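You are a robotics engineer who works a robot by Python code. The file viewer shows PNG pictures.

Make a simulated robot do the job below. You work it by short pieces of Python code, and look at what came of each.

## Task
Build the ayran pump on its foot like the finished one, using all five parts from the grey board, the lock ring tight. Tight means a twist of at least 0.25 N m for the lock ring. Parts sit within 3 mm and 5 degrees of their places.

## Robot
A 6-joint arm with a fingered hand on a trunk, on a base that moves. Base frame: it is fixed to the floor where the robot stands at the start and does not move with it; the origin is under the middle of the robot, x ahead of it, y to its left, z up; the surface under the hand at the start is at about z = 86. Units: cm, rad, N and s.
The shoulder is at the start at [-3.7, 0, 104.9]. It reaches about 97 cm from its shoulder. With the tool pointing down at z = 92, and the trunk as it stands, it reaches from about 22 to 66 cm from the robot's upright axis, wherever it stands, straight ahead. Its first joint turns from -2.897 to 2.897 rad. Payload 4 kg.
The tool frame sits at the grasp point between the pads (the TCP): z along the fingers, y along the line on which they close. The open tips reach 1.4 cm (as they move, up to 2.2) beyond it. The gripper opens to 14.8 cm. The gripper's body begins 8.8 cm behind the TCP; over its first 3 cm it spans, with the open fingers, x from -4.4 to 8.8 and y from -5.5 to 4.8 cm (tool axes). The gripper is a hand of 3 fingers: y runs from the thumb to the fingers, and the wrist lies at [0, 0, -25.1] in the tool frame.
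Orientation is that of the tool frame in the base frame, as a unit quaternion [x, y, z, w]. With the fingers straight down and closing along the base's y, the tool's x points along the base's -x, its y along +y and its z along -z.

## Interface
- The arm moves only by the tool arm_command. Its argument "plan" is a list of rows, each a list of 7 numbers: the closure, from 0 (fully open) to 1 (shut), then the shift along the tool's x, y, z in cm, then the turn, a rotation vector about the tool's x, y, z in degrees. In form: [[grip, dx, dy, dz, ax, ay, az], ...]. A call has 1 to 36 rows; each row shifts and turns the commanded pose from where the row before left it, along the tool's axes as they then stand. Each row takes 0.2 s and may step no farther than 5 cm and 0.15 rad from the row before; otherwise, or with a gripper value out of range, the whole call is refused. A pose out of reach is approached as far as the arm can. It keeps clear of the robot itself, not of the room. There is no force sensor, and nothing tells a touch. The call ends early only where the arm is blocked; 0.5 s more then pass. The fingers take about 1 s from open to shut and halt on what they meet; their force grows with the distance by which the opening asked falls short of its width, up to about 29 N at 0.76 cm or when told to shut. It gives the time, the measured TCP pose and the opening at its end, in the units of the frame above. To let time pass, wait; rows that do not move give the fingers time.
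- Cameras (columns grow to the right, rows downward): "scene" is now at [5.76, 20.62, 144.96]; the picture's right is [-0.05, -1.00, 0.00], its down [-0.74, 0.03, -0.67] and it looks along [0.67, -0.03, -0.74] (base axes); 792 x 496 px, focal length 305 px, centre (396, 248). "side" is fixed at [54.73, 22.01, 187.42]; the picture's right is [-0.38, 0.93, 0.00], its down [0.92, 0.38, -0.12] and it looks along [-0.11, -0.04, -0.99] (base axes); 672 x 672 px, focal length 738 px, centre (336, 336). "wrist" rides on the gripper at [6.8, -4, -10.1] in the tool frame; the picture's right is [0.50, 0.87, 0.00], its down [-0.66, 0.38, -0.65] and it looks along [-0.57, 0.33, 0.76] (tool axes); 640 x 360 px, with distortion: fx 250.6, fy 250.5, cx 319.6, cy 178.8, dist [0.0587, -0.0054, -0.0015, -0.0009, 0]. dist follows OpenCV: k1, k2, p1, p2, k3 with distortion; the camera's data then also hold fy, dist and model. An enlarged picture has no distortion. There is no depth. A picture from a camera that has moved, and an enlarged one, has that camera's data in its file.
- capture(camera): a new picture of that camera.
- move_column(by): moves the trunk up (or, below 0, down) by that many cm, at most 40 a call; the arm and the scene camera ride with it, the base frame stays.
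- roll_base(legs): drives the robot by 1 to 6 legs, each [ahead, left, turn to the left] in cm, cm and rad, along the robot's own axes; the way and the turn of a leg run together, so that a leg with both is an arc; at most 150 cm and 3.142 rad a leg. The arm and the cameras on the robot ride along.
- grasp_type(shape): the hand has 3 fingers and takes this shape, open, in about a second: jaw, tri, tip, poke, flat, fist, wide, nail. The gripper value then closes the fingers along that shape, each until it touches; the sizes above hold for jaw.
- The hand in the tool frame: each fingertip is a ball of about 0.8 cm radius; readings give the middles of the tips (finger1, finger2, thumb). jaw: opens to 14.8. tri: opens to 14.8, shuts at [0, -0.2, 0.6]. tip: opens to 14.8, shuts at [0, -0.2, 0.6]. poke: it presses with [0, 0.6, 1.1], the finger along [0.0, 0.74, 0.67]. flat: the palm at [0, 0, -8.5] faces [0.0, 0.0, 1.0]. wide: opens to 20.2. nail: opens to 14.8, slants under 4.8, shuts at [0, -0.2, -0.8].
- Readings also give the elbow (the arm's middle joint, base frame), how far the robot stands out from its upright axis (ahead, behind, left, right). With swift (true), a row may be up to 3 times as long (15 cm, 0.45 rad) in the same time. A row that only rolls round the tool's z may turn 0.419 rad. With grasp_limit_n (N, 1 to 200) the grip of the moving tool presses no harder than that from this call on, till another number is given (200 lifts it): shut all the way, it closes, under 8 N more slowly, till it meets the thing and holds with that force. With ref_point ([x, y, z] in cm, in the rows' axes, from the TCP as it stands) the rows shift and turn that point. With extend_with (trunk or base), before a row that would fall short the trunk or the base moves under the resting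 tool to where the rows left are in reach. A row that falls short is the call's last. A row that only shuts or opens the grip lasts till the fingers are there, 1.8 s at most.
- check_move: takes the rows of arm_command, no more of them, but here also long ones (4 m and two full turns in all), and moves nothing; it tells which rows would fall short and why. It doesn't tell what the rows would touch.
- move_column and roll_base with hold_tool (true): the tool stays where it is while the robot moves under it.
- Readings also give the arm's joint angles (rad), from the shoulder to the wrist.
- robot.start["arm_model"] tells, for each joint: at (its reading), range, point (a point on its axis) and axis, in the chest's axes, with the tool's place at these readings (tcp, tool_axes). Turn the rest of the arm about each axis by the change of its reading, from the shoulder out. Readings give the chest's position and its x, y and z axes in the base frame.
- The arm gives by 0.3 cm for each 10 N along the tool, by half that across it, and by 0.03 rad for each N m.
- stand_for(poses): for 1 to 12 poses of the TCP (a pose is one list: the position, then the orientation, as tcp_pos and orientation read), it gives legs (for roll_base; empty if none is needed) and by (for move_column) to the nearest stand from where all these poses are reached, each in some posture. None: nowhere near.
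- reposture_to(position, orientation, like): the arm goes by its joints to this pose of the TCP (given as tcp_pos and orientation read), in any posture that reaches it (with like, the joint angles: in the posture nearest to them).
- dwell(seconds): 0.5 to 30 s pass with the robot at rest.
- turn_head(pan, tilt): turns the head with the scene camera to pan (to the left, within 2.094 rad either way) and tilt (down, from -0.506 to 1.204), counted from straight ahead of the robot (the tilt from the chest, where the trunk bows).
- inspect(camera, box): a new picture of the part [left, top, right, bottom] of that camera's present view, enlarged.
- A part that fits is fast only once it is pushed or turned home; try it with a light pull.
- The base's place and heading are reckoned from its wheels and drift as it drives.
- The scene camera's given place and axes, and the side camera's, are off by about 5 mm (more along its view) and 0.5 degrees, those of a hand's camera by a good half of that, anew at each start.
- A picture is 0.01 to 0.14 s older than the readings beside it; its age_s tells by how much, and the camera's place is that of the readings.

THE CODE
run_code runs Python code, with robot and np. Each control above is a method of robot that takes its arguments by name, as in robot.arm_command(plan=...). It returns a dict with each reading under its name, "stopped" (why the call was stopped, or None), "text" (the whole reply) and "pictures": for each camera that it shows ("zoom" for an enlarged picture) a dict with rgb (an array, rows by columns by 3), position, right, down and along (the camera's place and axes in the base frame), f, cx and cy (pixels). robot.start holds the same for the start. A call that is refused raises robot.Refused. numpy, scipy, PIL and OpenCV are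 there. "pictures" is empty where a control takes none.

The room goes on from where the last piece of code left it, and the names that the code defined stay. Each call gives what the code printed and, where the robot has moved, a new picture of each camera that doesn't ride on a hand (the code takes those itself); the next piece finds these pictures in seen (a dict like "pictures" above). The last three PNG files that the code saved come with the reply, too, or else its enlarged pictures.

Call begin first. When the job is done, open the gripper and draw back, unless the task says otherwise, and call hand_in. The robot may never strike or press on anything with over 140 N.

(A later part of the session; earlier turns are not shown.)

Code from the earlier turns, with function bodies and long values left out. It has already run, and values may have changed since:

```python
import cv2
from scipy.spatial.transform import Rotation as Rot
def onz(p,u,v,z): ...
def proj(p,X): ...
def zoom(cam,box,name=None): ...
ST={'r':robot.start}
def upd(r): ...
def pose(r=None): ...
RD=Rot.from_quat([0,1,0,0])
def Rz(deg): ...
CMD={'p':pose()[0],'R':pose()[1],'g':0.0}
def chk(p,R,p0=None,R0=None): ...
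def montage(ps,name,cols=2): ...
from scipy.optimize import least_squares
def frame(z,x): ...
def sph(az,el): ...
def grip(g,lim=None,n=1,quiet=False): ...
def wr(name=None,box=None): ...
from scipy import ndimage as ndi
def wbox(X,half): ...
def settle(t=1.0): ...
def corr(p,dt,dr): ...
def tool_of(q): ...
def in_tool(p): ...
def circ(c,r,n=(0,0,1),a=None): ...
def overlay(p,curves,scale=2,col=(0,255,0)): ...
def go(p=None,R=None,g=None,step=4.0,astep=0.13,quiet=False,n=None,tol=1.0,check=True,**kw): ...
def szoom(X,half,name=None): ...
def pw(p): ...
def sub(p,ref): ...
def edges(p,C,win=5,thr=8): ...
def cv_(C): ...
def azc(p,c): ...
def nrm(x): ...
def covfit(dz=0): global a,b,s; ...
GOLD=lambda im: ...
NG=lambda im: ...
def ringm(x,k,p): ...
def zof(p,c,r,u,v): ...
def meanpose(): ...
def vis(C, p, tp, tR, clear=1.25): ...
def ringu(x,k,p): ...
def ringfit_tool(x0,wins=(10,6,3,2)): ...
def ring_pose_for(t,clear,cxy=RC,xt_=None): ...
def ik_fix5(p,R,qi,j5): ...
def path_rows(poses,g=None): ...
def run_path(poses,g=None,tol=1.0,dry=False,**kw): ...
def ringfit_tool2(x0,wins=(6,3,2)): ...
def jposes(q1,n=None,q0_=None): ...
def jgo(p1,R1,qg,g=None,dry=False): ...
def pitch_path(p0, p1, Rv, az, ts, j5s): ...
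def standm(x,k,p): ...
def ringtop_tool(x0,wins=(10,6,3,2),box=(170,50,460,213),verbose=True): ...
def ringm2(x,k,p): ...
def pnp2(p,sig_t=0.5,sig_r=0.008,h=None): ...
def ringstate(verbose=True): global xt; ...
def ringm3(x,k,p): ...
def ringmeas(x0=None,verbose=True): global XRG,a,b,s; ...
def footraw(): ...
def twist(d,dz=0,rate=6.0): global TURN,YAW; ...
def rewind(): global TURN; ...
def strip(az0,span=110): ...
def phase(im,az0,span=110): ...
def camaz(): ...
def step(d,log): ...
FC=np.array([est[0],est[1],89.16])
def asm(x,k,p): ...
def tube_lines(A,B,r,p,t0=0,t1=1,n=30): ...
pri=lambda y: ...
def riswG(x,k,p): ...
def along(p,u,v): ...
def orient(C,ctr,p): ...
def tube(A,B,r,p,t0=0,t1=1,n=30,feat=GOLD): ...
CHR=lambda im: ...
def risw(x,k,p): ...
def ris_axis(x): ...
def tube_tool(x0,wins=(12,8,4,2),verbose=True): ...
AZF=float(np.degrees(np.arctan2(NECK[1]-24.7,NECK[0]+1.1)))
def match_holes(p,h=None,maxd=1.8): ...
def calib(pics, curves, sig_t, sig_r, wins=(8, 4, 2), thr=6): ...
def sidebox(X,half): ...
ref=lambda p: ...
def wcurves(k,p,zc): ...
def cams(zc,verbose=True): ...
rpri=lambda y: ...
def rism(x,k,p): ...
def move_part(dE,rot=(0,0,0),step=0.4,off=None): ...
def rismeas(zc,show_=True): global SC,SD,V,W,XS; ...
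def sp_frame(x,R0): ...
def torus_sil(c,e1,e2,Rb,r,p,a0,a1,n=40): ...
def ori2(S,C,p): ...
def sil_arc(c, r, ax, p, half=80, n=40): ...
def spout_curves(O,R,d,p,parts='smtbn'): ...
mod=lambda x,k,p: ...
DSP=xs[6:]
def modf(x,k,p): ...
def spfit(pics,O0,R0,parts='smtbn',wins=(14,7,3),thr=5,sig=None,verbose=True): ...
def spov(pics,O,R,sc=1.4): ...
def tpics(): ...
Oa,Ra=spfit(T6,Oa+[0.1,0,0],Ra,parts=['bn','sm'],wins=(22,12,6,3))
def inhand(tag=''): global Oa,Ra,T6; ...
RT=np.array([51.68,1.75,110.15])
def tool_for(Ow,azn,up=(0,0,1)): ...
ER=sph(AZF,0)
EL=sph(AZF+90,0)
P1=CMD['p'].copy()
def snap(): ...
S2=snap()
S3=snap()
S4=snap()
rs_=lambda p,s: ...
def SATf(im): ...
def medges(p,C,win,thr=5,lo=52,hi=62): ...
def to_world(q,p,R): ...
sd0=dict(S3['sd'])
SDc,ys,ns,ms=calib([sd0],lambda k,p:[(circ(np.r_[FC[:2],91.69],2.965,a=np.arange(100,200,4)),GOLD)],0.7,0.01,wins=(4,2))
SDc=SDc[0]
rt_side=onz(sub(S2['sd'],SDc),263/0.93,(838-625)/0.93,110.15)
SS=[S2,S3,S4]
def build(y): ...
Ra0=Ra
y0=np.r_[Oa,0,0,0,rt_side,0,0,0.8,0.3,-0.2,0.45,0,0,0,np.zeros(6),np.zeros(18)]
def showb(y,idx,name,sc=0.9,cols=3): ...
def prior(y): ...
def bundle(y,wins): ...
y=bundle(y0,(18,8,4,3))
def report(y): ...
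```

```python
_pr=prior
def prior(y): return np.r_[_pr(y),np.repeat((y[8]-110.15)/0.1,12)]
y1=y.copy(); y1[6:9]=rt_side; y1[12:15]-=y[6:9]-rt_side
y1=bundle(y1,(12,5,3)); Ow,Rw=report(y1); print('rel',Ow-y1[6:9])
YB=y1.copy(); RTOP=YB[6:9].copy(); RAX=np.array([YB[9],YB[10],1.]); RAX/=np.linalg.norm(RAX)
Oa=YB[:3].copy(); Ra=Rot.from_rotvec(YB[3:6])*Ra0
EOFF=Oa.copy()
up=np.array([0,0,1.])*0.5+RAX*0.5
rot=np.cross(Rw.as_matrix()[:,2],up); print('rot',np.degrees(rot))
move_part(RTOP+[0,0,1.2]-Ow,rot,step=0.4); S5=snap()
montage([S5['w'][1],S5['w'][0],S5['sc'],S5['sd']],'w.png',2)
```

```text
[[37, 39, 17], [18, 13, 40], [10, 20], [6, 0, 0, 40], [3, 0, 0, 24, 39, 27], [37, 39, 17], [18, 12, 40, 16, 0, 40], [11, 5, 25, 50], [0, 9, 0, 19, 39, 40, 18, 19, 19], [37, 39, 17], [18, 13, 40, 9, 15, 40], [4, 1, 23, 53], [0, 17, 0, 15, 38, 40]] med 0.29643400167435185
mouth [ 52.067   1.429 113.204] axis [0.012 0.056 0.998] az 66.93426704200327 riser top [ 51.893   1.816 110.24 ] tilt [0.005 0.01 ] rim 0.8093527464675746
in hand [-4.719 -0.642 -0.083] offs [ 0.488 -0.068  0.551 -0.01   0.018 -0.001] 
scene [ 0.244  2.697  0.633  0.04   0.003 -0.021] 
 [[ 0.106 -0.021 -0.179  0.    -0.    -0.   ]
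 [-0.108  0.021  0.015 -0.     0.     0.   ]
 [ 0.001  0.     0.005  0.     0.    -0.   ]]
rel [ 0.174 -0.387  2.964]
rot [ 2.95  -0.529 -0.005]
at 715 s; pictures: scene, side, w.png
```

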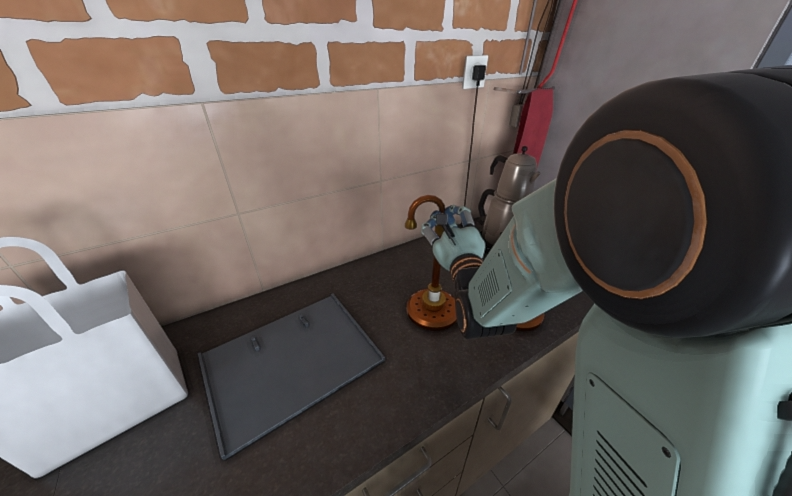

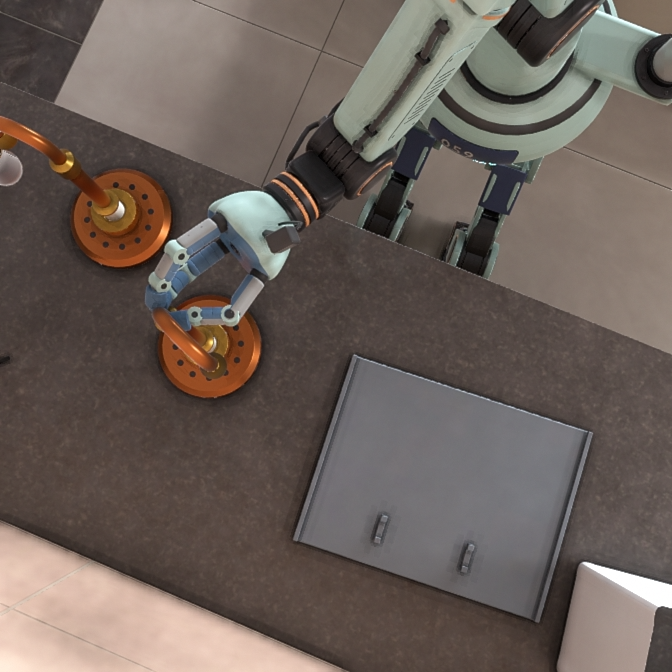

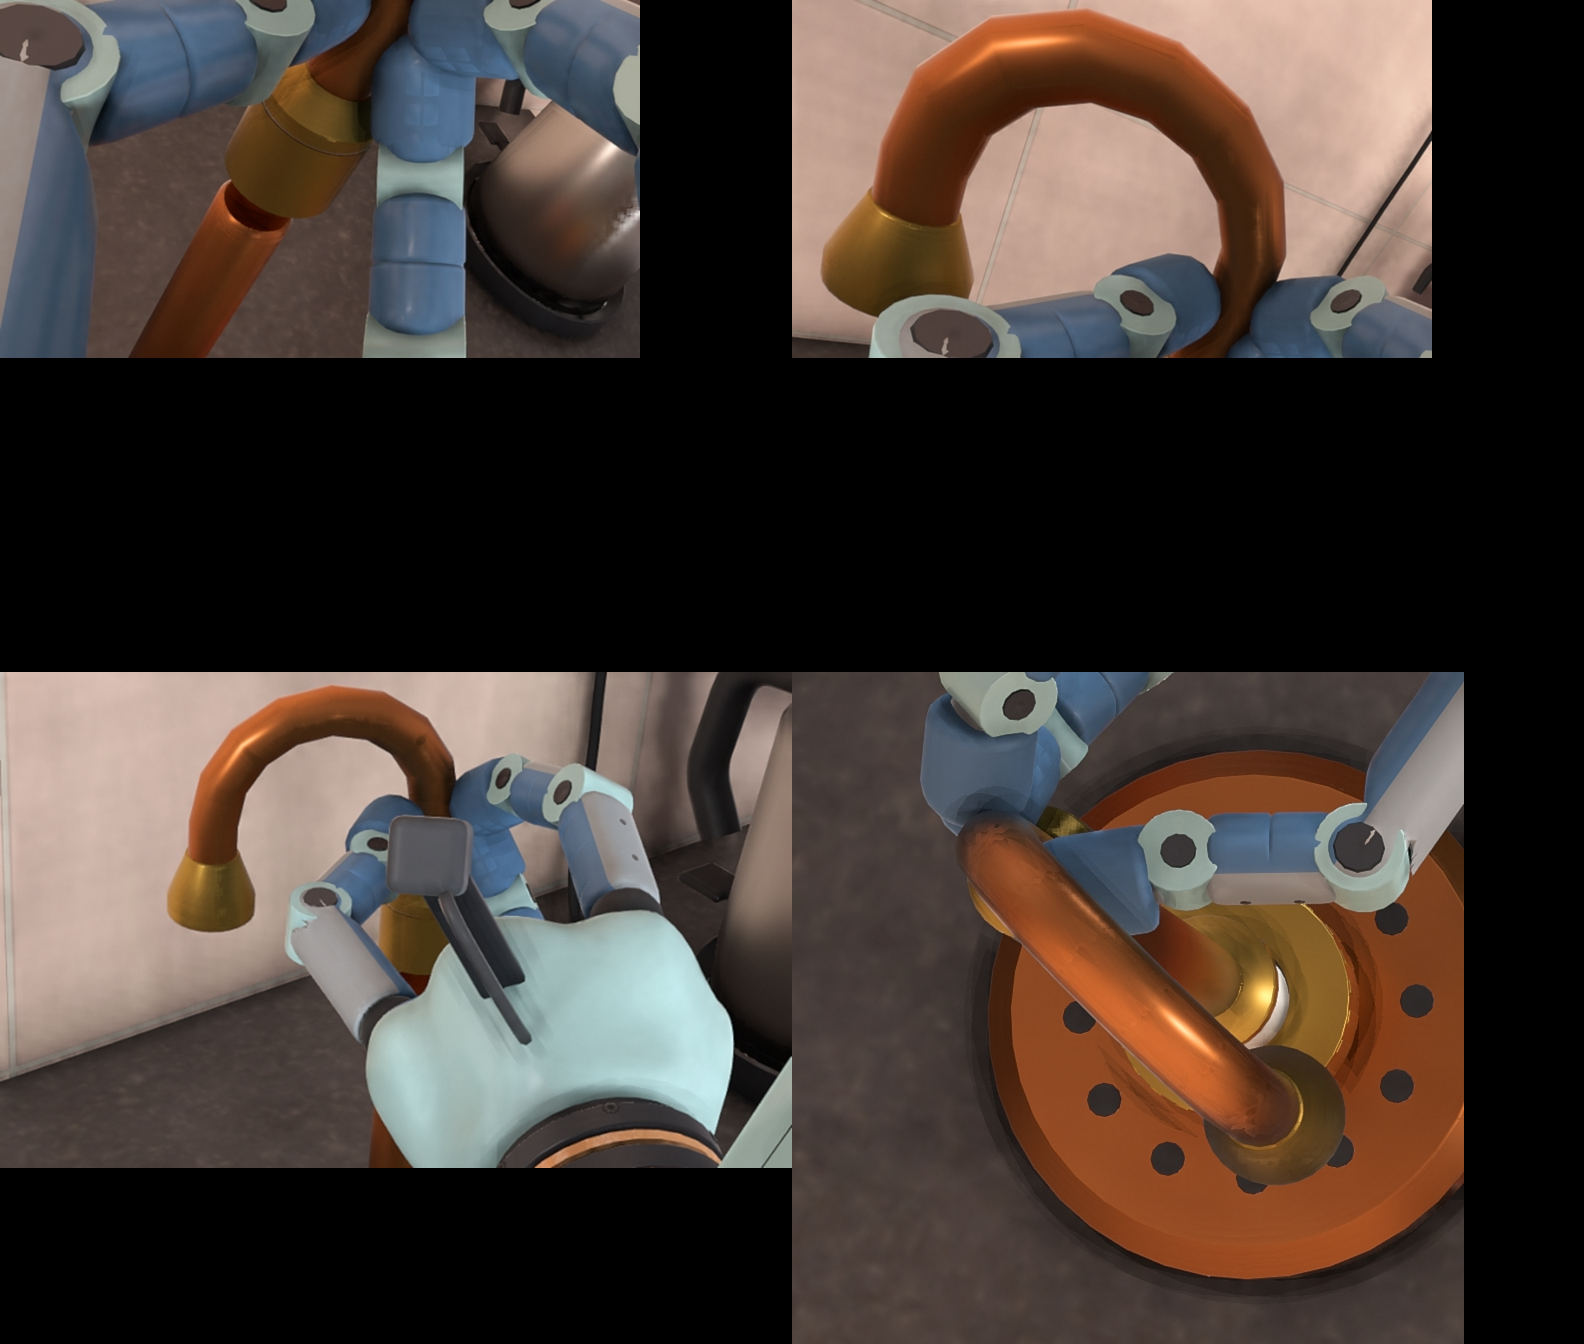

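```python
TOFF=np.array([0.4,-0.1,0.5]); RTOP=np.array([51.87,1.79,110.2]); RAX=np.array([0.0,0.005,1.])
def rob(r,c=0.7): return np.sign(r)*c*np.sqrt(2*(np.sqrt(1+(r/c)**2)-1))
def meas(S,rim=True,name='w.png',t1=0.8):
    global Oa,Ra,TOFF,EOFF
    def bld(y):
        tp=S['cmd'][0]+y[6:9]; tR=Rot.from_rotvec(y[9:12])*S['cmd'][1]; Ow=tp+tR.apply(y[:3]); Rw=tR*Rot.from_rotvec(y[3:6])*Ra
        w0,w1=[to_world(q,tp,tR) for q in S['w'][:2]]; sd=sub(S['sd'],SDc); ez=Rw.apply([0,0,1])
        rs=tube(RTOP-RAX*10,RTOP-RAX*t1,0.92,w1,0,1,30)+([(circ(RTOP,0.807,a=azc(w1,RTOP)+np.arange(-60,61,6)),None)] if rim else [])
        return [(w0,spout_curves(Ow,Rw,DSP,w0,'bn'),0.6),(w1,spout_curves(Ow,Rw,DSP,w1,'sm')+rs,1),
          (sd,spout_curves(Ow,Rw,DSP,sd,'b')+[(circ(Ow+ez*2.3,1.3,ez,np.arange(0,360,5)),GOLD),(circ(Ow+Rw.apply([2*DSP[1],0,DSP[4]+0.3]),DSP[5],ez,np.arange(0,360,6)),None)],1)],Ow,Rw
    y=np.r_[Oa,0,0,0,TOFF,0,0,0]; yi=y.copy()
    for win in (10,5,3):
        E=[[medges(q,C,min(win,6) if C[1] is None else win) for C in cs] for q,cs,w in bld(y)[0]]
        def f(y):
            o=[(y-yi)/np.r_[[0.05]*3,[0.02]*3,[0.1]*3,[0.003]*3]]
            for (q,cs,w),es in zip(bld(y)[0],E):
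                for C,e in zip(cs,es):
                    if len(e): o.append(w*rob(((proj(q,cv_(C))[e[:,0].astype(int)]-e[:,1:3])*e[:,3:5]).sum(1)))
            return np.concatenate(o)
        s=least_squares(f,y,x_scale='jac',max_nfev=10); y=s.x
    B,Ow,Rw=bld(y); Oa=y[:3].copy(); Ra=Rot.from_rotvec(y[3:6])*Ra; TOFF=y[6:9].copy(); EOFF=Oa.copy()
    print('rel',Ow-RTOP,'axis',Rw.as_matrix()[:,2],'in hand',Oa,np.degrees(y[3:6]),'toff',TOFF,np.degrees(y[9:]),'med',np.median(abs(s.fun)).round(2))
    if name: montage([overlay(q,[cv_(C) for C in cs],0.93) for q,cs,w in B],name,3)
    return Ow,Rw
Ow,Rw=meas(S5)
```

```text
rel [-0.081 -0.053  1.225] axis [0.002 0.012 1.   ] in hand [-4.71  -0.622 -0.096] [-0.071 -0.42  -0.426] toff [ 0.359 -0.115  0.531] [-0.791  0.465 -0.02 ] med 0.34
at 715 s; pictures: w.png
```

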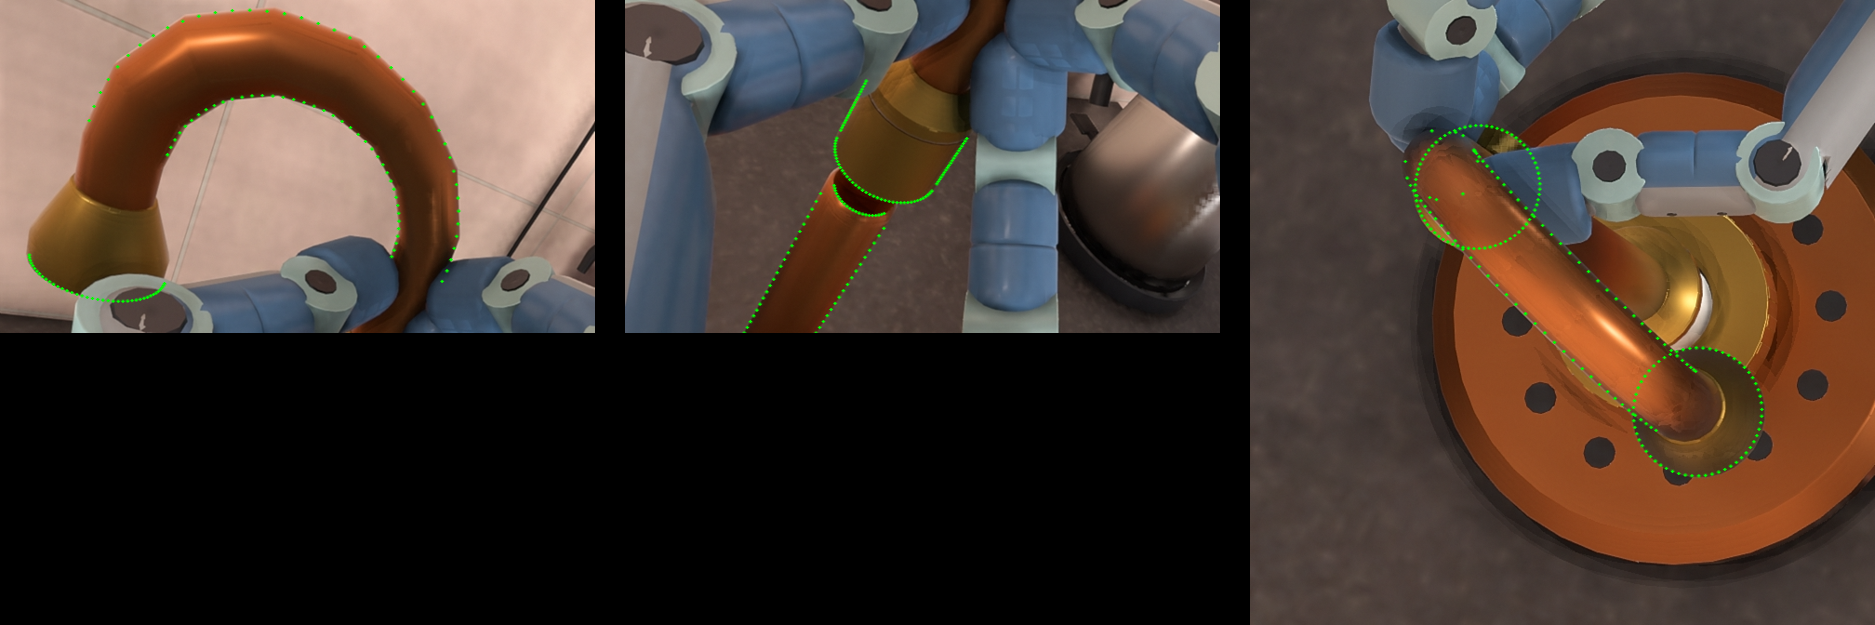

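```python
move_part(RTOP+[0,0,0.35]-Ow,np.cross(Rw.as_matrix()[:,2],RAX),step=0.3); S6=snap(); Ow,Rw=meas(S6,rim=False,name=None,t1=1.2)
d=RTOP-Ow; d[2]=0
move_part(d*0.8,step=0.3); move_part(np.array([0,0,RTOP[2]-0.45-Ow[2]]),step=0.2); S7=snap(); Ow,Rw=meas(S7,rim=False,t1=2.0)
print(ST['r']['fingertips'])
```

```text
rel [ 0.09  -0.043  0.374] axis [-0.001  0.006  1.   ] in hand [-4.712 -0.623 -0.097] [0.008 0.054 0.036] toff [ 0.448 -0.156  0.558] [-0.844  0.444  0.004] med 0.3
rel [ 0.002  0.029 -0.567] axis [0.001 0.011 1.   ] in hand [-4.716 -0.582 -0.094] [ 0.242  0.028 -0.336] toff [ 0.448 -0.084  0.445] [-0.799  0.467  0.049] med 0.3
[[0.61, 0.67, 0.43], [-0.39, 0.62, 0.29], [0.02, -1.62, 0.4]]
at 719 s; pictures: scene, side, w.png
```

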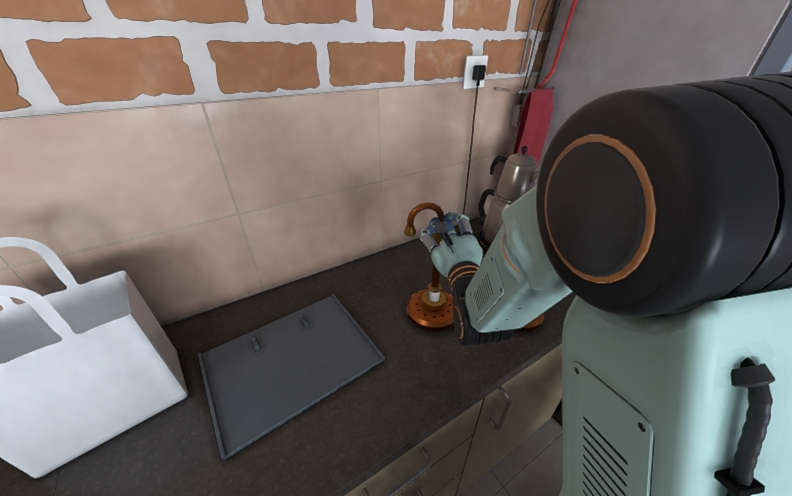

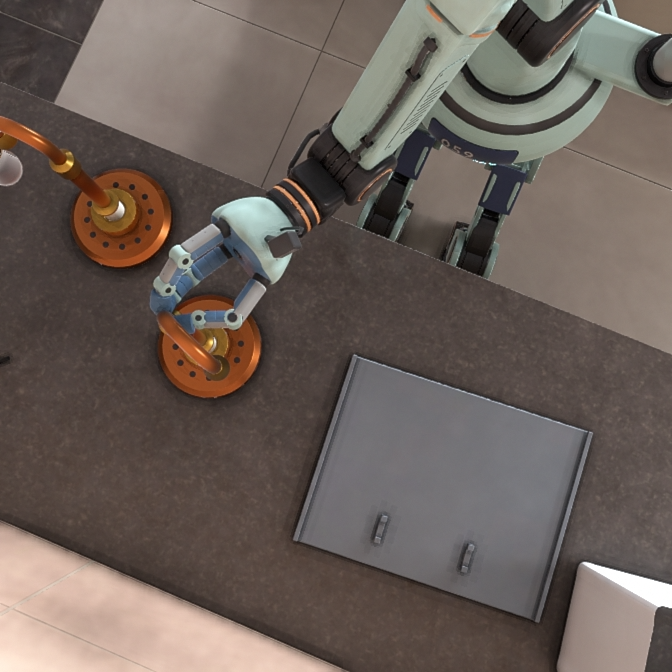

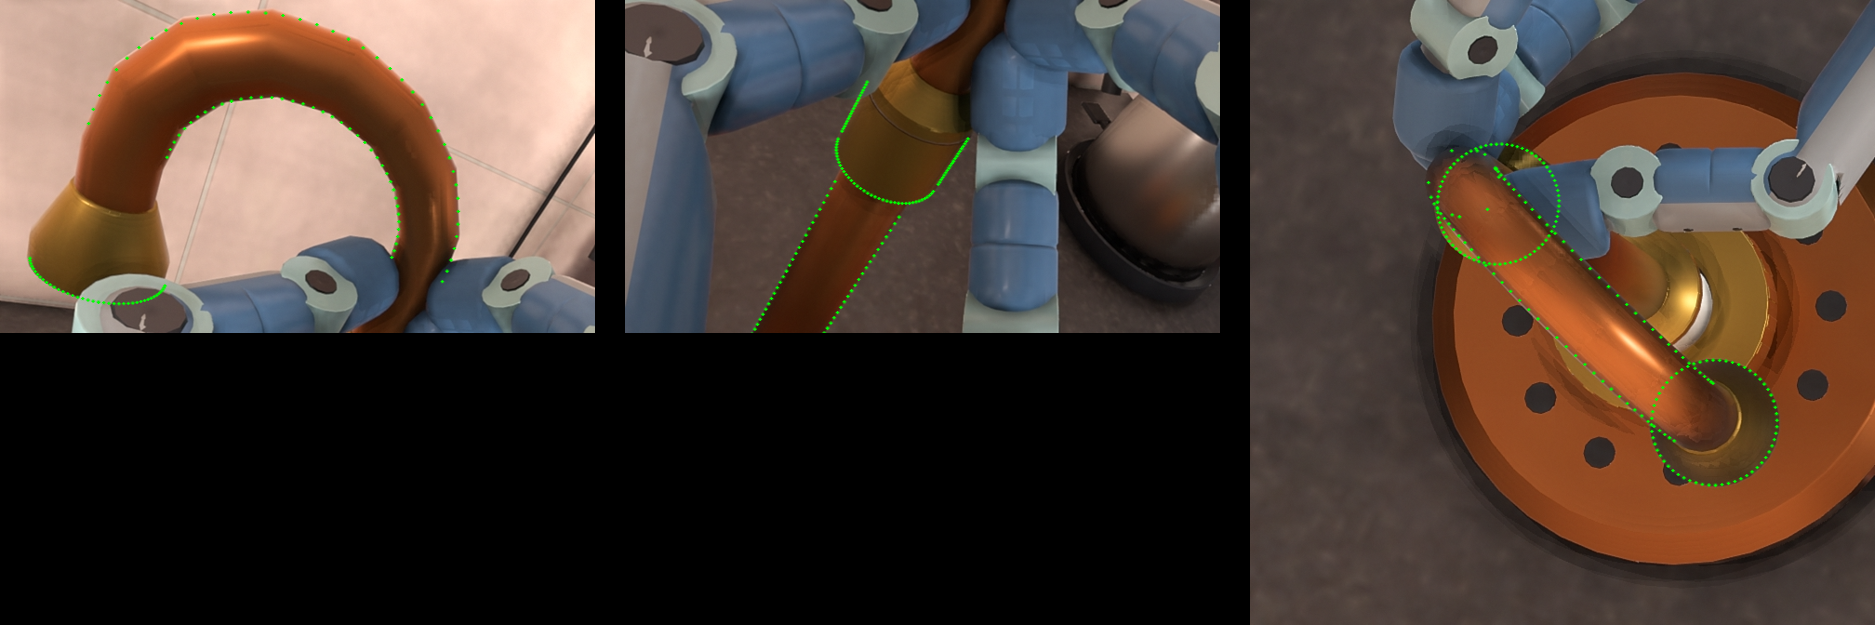

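```python
move_part(np.array([0,0,-0.75]),step=0.2); S8=snap(); Ow,Rw=meas(S8,rim=False,t1=2.8,name=None); print(ST['r']['fingertips'])
if abs(Ow[2]-RTOP[2]+1.3)<0.3:
    grip(0.8,25); grip(0.66,25); S9=snap()
    montage([S8['w'][1],S9['w'][1],S8['w'][0],S9['w'][0],S8['sc'],S9['sc']],'w.png',2)
```

```text
rel [ 0.026  0.011 -1.447] axis [0.003 0.008 1.   ] in hand [-4.718 -0.588 -0.092] [ 0.166 -0.19   0.081] toff [ 0.467 -0.111  0.316] [-0.748  0.455  0.085] med 0.28
[[0.61, 0.67, 0.43], [-0.39, 0.62, 0.29], [0.02, -1.62, 0.4]]
g 0.8 w 2.99 [[1.88, 1.19, 0.56], [-1.97, 1.16, 0.66], [0.01, -2.39, 0.59]] None
g 0.66 w 5.27 [[2.7, 1.6, 0.58], [-2.98, 1.67, 0.61], [0.03, -3.31, 0.48]] None
at 724 s; pictures: scene, side, w.png
```

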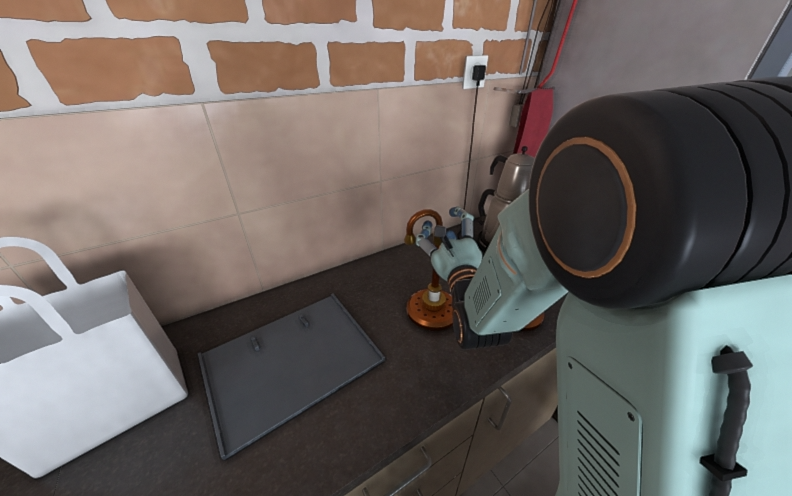

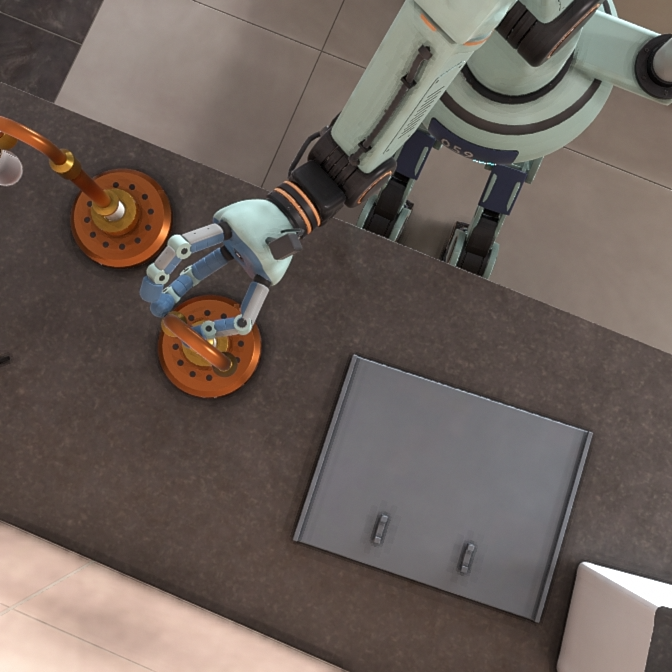

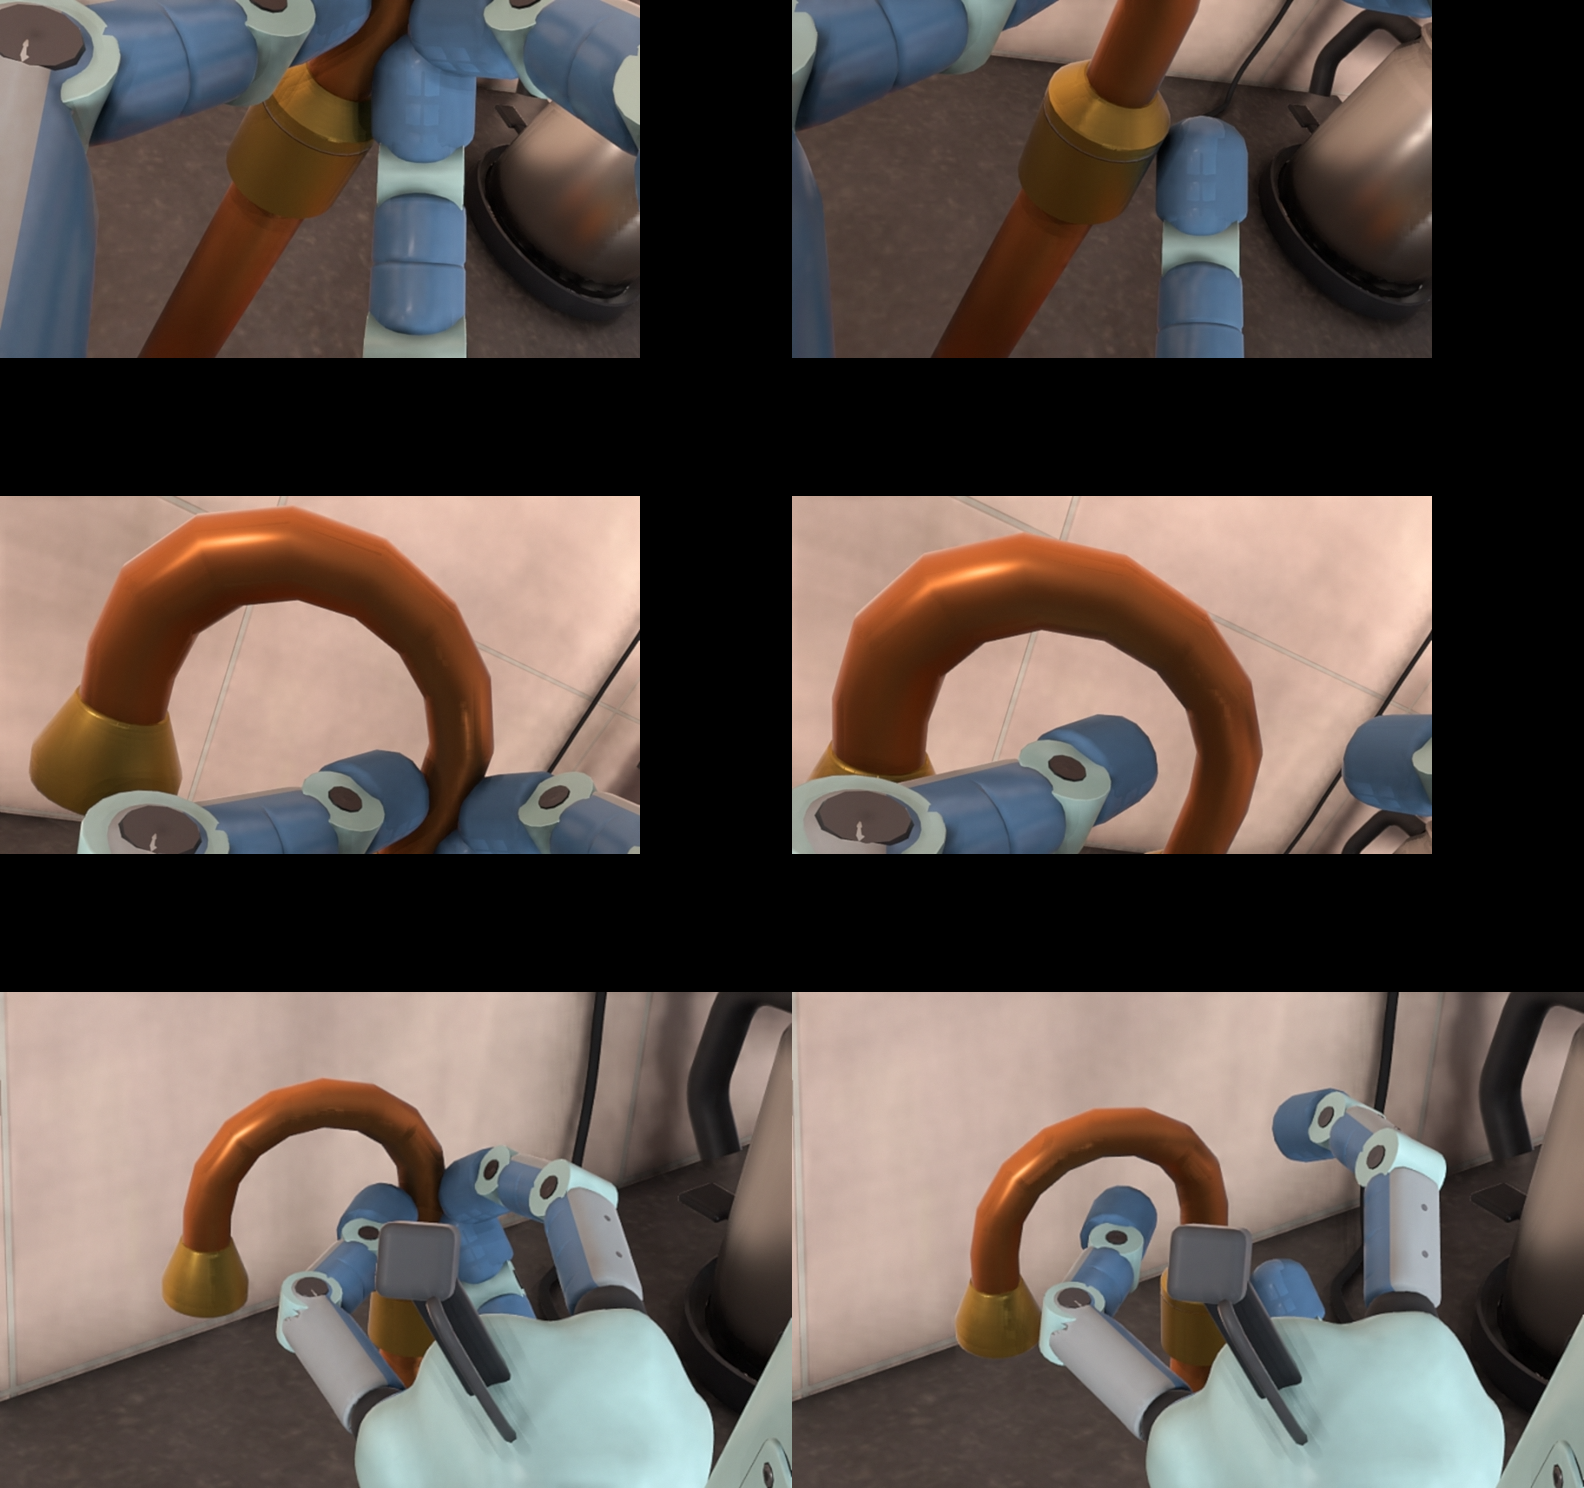

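```python
_Oa,_Ra=Oa.copy(),Ra
tp=S9['cmd'][0]+TOFF; tR=Rot.from_rotvec(np.radians([-0.75,0.45,0.05]))*S9['cmd'][1]
V9=[to_world(q,tp,tR) for q in S9['w']]+[sub(S9['sd'],SDc)]
def wfit(V,parts,O0,R0,wins=(25,12,6,3),sig=(0.5,0.2)):
    y=np.r_[O0,0,0,0]; yi=y.copy()
    def cs(y,k):
        O,R=sp_frame(y,R0); ez=R.apply([0,0,1]); c=spout_curves(O,R,DSP,V[k],parts[k])
        if 'c' in parts[k]: c.append((circ(O+ez*2.3,1.3,ez,np.arange(0,360,5)),GOLD))
        return c
    for win in wins:
        E=[[medges(q,C,win) for C in cs(y,k)] for k,q in enumerate(V)]
        def f(y):
            o=[(y-yi)/np.repeat(sig,3)]
            for k,q in enumerate(V):
                for C,e in zip(cs(y,k),E[k]):
                    if len(e): o.append(rob(((proj(q,cv_(C))[e[:,0].astype(int)]-e[:,1:3])*e[:,3:5]).sum(1)))
            return np.concatenate(o)
        s=least_squares(f,y,x_scale='jac',max_nfev=15); y=s.x
    O,R=sp_frame(y,R0); M=R.as_matrix()
    print('mouth',O,'axis',M[:,2],'tilt',np.degrees(np.arccos(M[2,2])).round(2),'az',np.degrees(np.arctan2(M[1,0],M[0,0])).round(1),'med',np.median(abs(s.fun)).round(2),[sum(len(e) for e in es) for es in E])
    return O,R
OL,RL=wfit(V9,['b','smt','bc'],Ow-[0,0,0.25],Rot.from_rotvec(np.radians(4)*sph(157,0))*Rz(4)*Rw)
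montage(spov(V9,OL,RL,0.93),'w.png',3)
p=CMD['p']-CMD['R'].apply([0,0,4.2])+[0,0,0.6]; print(chk(p,CMD['R']))
```

```text
code92:6: RuntimeWarning: invalid value encountered in sqrt
  V=p['position']-C; V-=T*(V*T).sum(1)[:,None]; D=np.linalg.norm(V,axis=1)[:,None]; V/=D; W=np.cross(T,V); ca=r/D; sa=np.sqrt(1-ca*ca)
mouth [ 51.924   1.667 108.509] axis [0.002 0.102 0.995] tilt 5.83 az 73.6 med 0.5 [79, 71, 20]
every row is in reach
fingertips at the last pose, as now bent (base frame): [[46.4, 1.8, 116.1], [47.0, 1.5, 110.4], [48.8, 6.2, 113.4]]
at 724 s; pictures: scene, side, w.png
```

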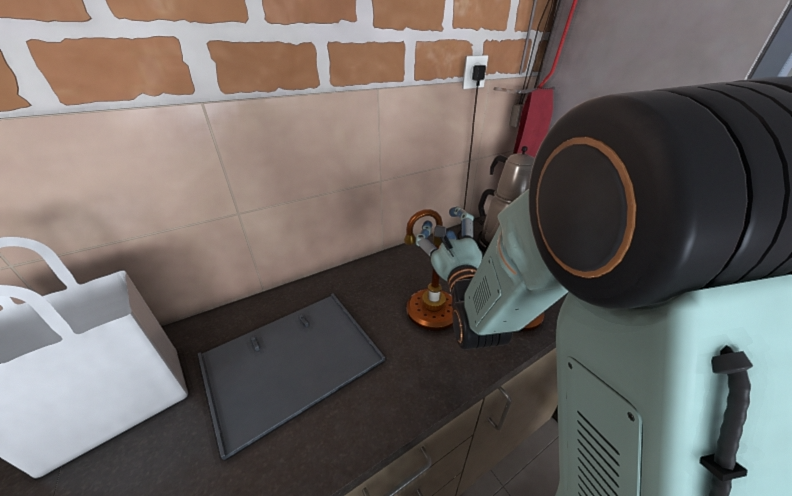

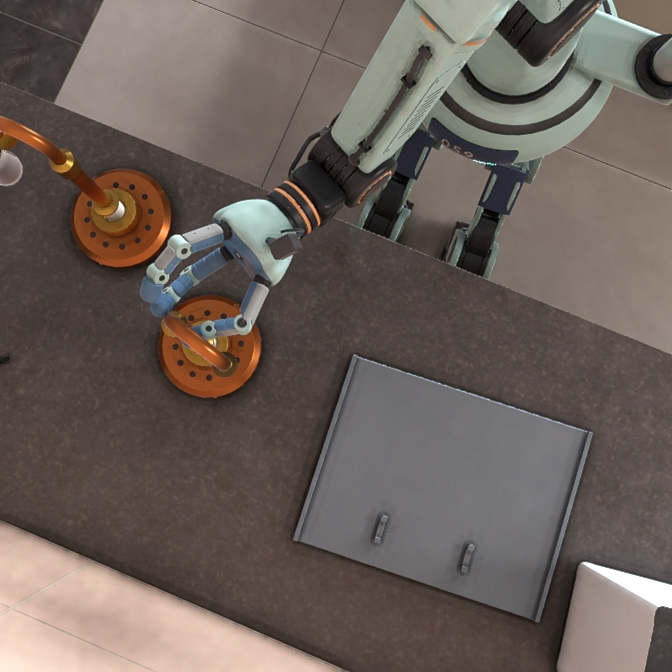

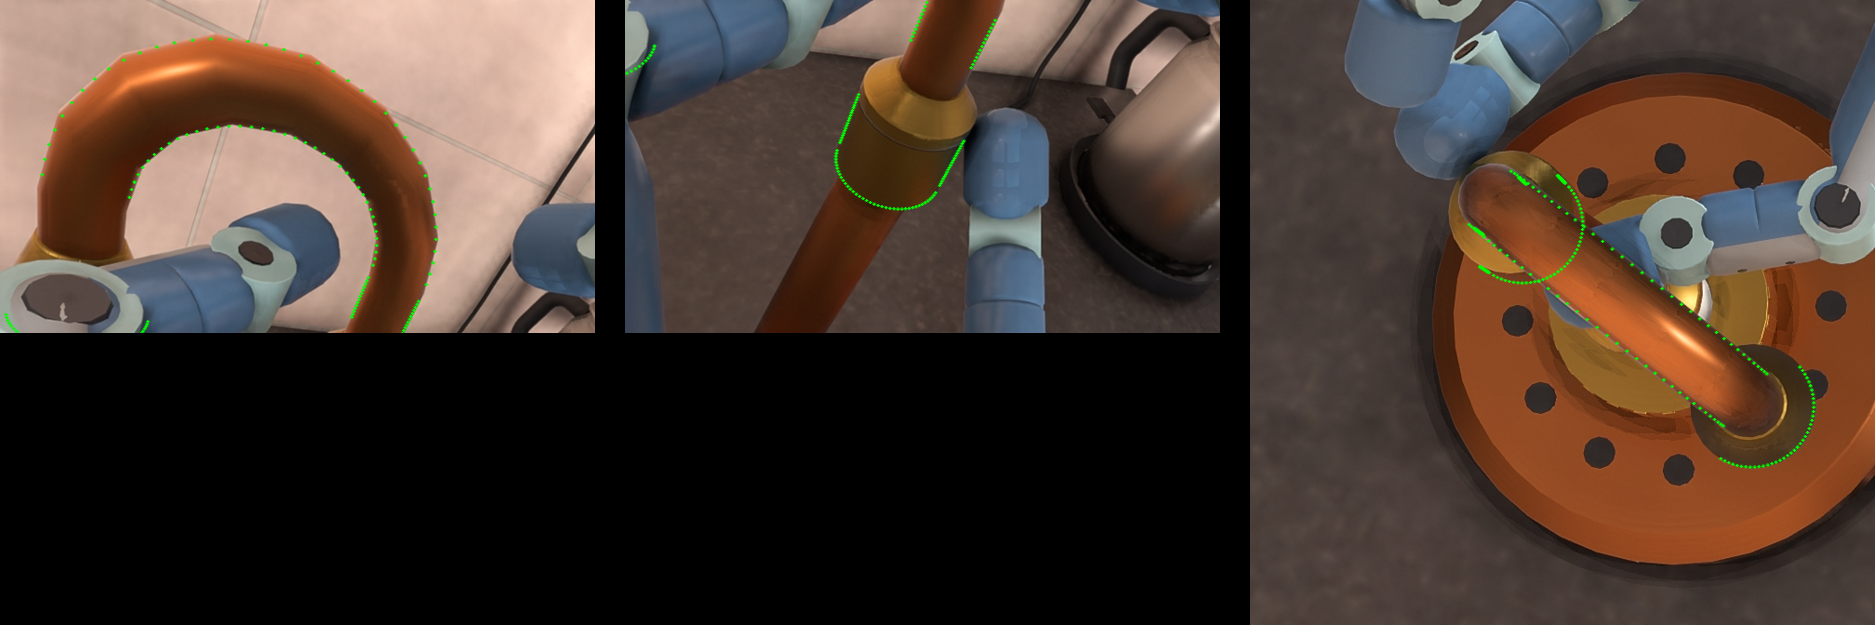

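```python
go(p,step=0.7); go(CMD['p']+[0,0,12],step=1.5,quiet=True)
go([57,25,124],frame([1,0,0],[0,0,1]),step=2.5,astep=0.06)
go([57,25,108],step=3)
print(robot.stand_for(poses=[list(np.r_[51.5,1.9,z])+list((Rz(yw)*RD).as_quat()) for z in (112,126) for yw in (-15,-180)])['text'])
PATH=pitch_path(CMD['p'],[57,25,100],Rz(-180)*RD,0,np.linspace(86,0,22),([0,30,50,90],[0,0,0,0])); run_path(PATH,dry=True)
```

```text
t 725.1 p [ 46.94   3.46 113.21] err [-0.036  0.069  0.002] Rerr(base,deg) [ 0.03  0.21 -0.07] w 5.14 stop None q [0.403, 0.033, 0.0, 2.557, 0.056, -1.304, 1.639]
t 729.6 p [ 56.95  25.22 124.1 ] err [-0.05  0.22  0.1 ] Rerr(base,deg) [ 0.16 -0.08 -0.16] w 5.14 stop None q [-0.026, -0.192, 0.0, 2.244, 0.035, -0.665, 1.541]
t 731.3 p [ 56.75  24.93 108.18] err [-0.25 -0.07  0.18] Rerr(base,deg) [ 0.08 -0.08 -0.24] w 5.14 stop None q [-0.016, 0.171, 0.0, 2.41, 0.012, -1.192, 1.566]
legs: []
by: 10.0
q range [-0.011 -0.004  0.     1.321  0.    -1.068  1.569] [-0.011  0.422  0.     2.396  0.     1.219  1.576] last rot dev [ 0.112  0.001 -0.   ]
22 every row is in reach
fingertips at the last pose, as now bent (base frame): [[59.8, 23.4, 99.5], [54.1, 23.4, 99.5], [57.0, 28.4, 99.6]]
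at 731 s; pictures: scene, side
```

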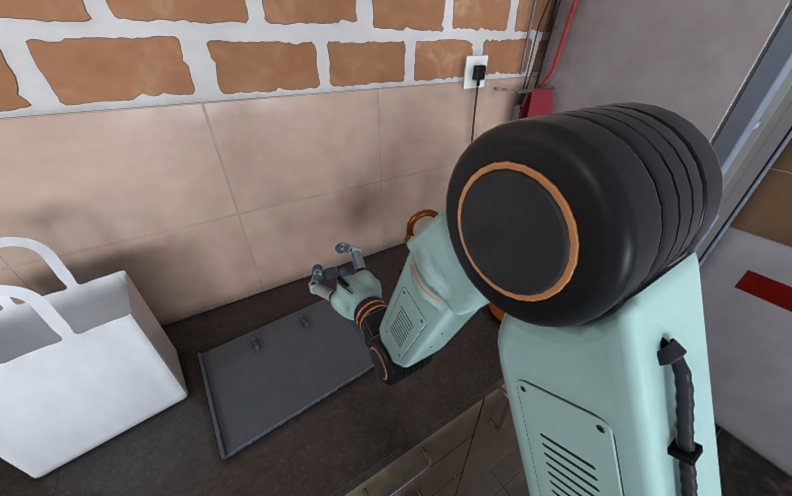

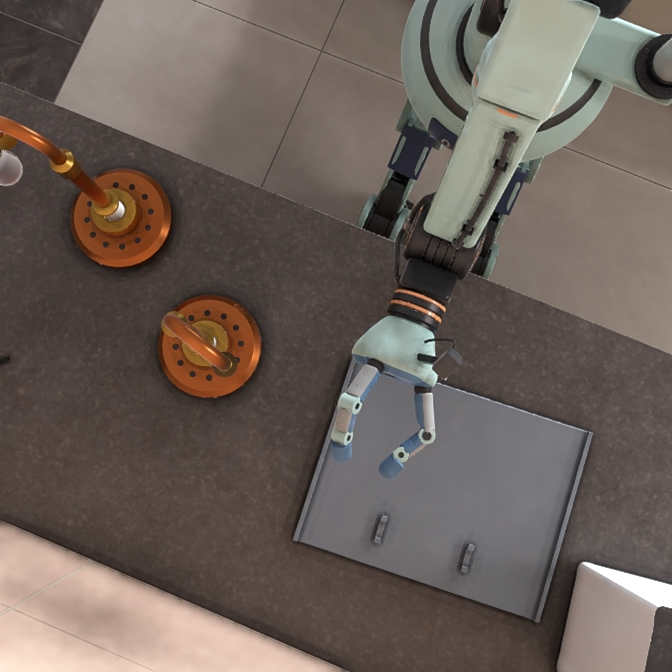

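```python
run_path(PATH); go([55,25,104],Rz(-100)*RD,quiet=True); go([55,25,108],Rz(-16.4)*RD,quiet=True)
r=upd(robot.move_column(by=16)); print(r['text'][:600]); CMD['p'],CMD['R']=pose(); print(CMD)
```

```text
t 736.0 p [ 57.07  25.08 100.23] err [0.07 0.08 0.23] Rerr(base,deg) [0.12 0.23 0.  ] w 5.14 stop None q [-0.01, 0.428, 0.0, 1.312, 0.002, 1.227, 1.574]
clock: 743.2
tcp_pos: [54.9, 24.96, 119.5]
orientation: [0.144, 0.99, 0.002, -0.001]
width: 5.14
shape: jaw
fingertips: [[2.7, 1.6, 0.58], [-2.94, 1.73, 0.59], [0.01, -3.26, 0.5]]
joint angles: [-0.01, 0.346, 0.0, 1.417, 0.003, 1.312, -1.276]
elbow: [20.58, 24.75, 149.66]
out of reach, approached as far as the arm can: row 1
trunk travel left (down, up): [-31.7, 0.0]
robot x, y, heading: [2.57, 25.22, -0.006]
stands out: [59.3, 26.0, 36.5, 26.0]
chest position: [-0.97, 24.68, 117.27]
chest axes: [[0.9978, -0.0053, -0.0656], [0.0053, 1.0, 0.0], [0.0656, -0.0004, 0.9978]]
head pan, tilt: [-0.552
{'p': array([ 54.9 ,  24.96, 119.5 ]), 'R': Rotation.from_matrix(array([[-0.959,  0.285, -0.001],
                            [ 0.285,  0.959,  0.004],
                            [ 0.003,  0.004, -1.   ]])), 'g': 0.66}
at 743 s; pictures: scene, side
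```

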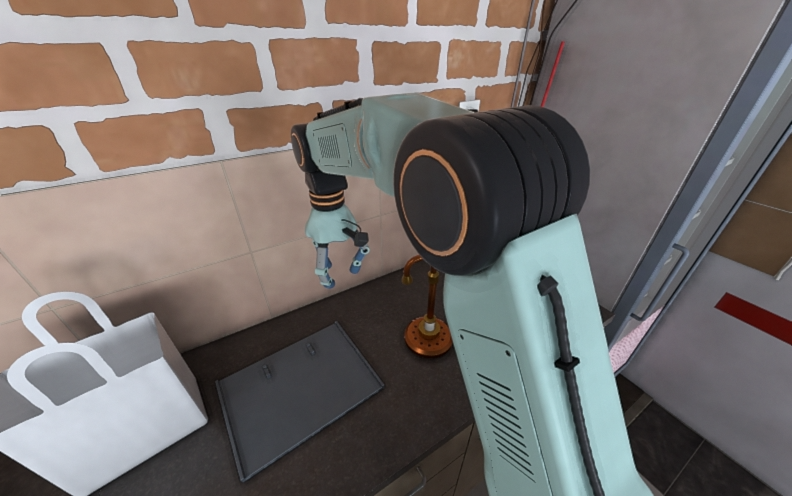

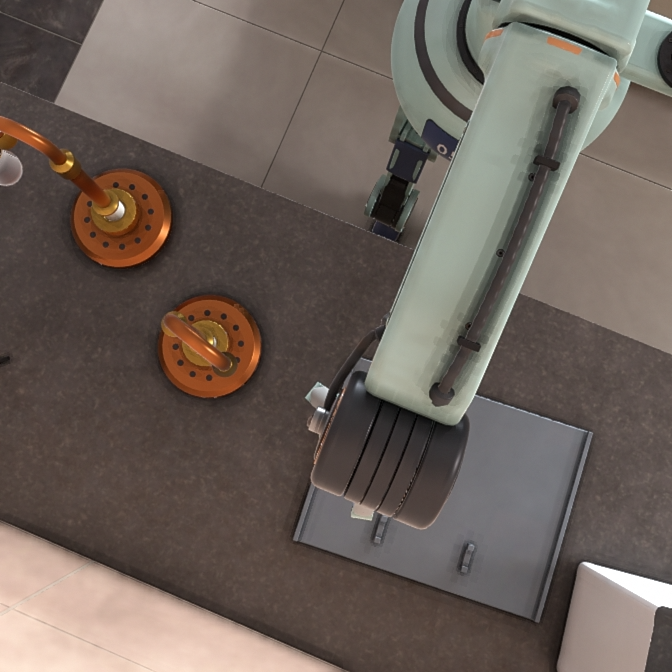

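```python
go([55,25,124.5],Rz(-16.4)*RD,g=0.6,step=2.5,quiet=True)
go([51.87,1.8,124.5],step=2.5)
TD=[]
for yw in (-16.4,-100,-182.7):
    go(R=Rz(yw)*RD,quiet=True); settle(0.7)
    q=wr(box=wbox([51.8,1.8,106],130)); TD.append(dict(cmd=(CMD['p'].copy(),CMD['R']),q=in_tool(q),rd=pose()))
montage([t['q'] for t in TD],'w.png',2)
```

```text
t 746.6 p [ 52.06   1.98 124.81] err [0.19 0.18 0.31] Rerr(base,deg) [-0.1   0.13 -0.28] w 6.07 stop None q [0.438, 0.401, 0.0, 1.187, 0.026, 1.494, -1.726]
at 754 s; pictures: scene, side, w.png
```

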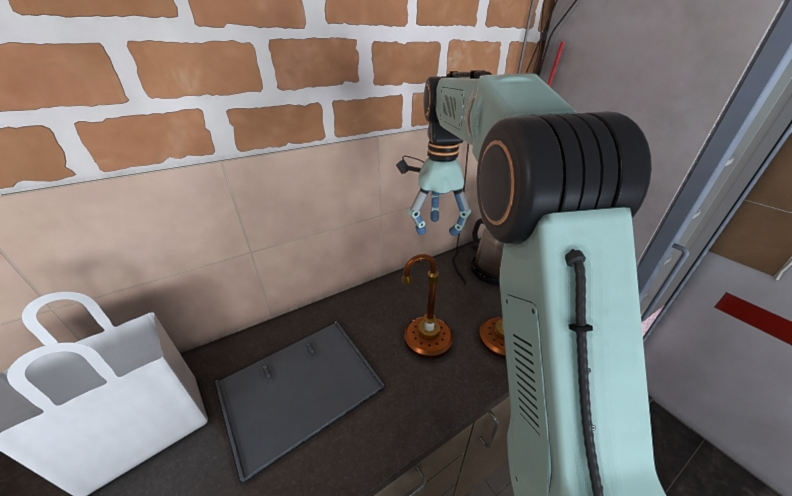

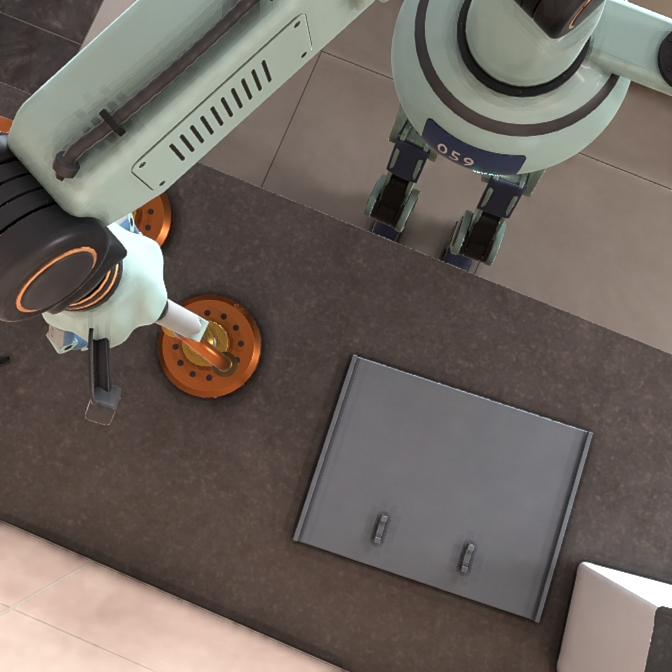

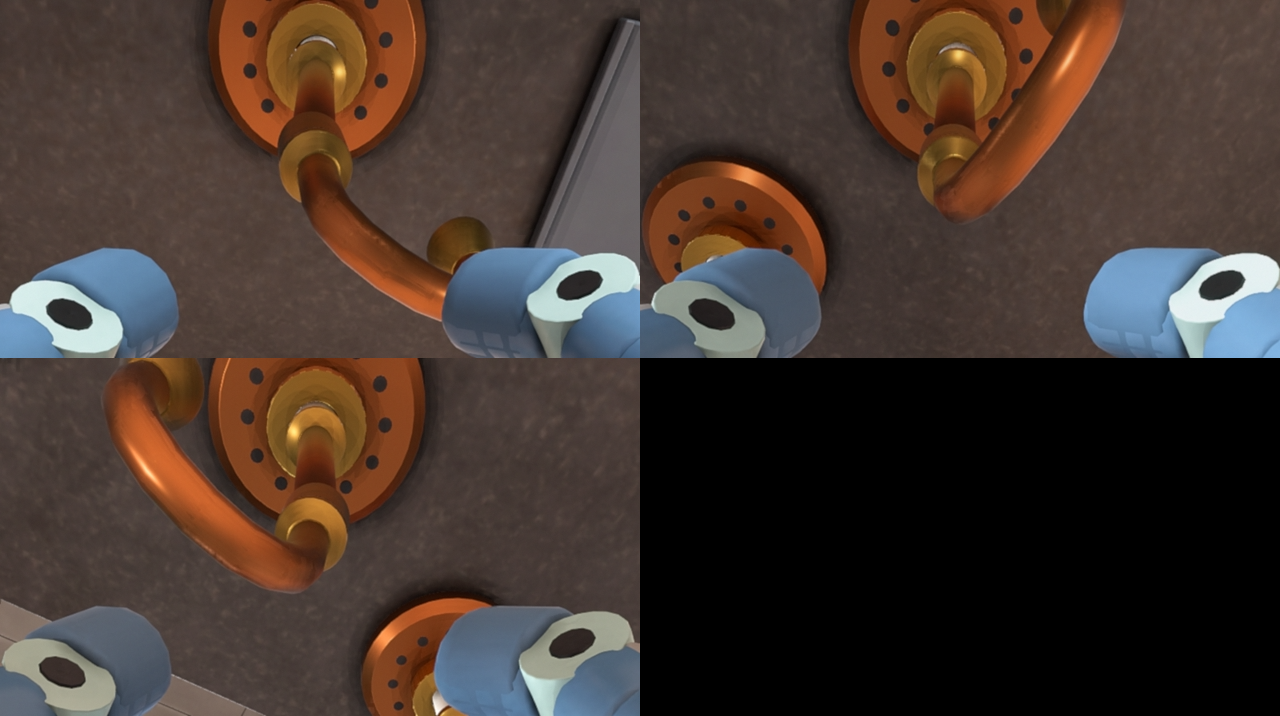

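```python
V=[to_world(t['q'],*t['cmd']) for t in TD]
OL2,RL2=wfit(V,['bc','bc','bc'],OL+[0,0,-0.3],RL,wins=(16,8,4,3))
print('pivot',OL2+RL2.apply([0,0,0.9]),'cone top',OL2+RL2.apply([0,0,3.1]))
for t,q in zip(TD,V):
    try:
        b=pnp2(q,0.5,0.004); tp,tR=tool_of(b); print('true-cmd',tp-t['cmd'][0],np.degrees((tR*t['cmd'][1].inv()).as_rotvec()))
    except Exception as e: print(e)
montage([overlay(q,[cv_(C) for C in spout_curves(OL2,RL2,DSP,q)]+[circ(OL2+RL2.apply([0,0,2.3]),1.3,RL2.apply([0,0,1]))],1.4) for q in V],'w.png',2)
```

```text
mouth [ 51.666   1.417 108.683] axis [0.006 0.111 0.994] tilt 6.36 az 73.3 med 0.38 [70, 53, 81]
pivot [ 51.671   1.516 109.578] cone top [ 51.683   1.76  111.764]
true-cmd [-0.181  0.051  0.21 ] [ 0.038  0.015 -0.173]
true-cmd [0.043 0.38  0.125] [ 0.017  0.01  -0.069]
true-cmd [0.147 0.235 0.11 ] [0.121 0.07  0.302]
at 754 s; pictures: w.png
```

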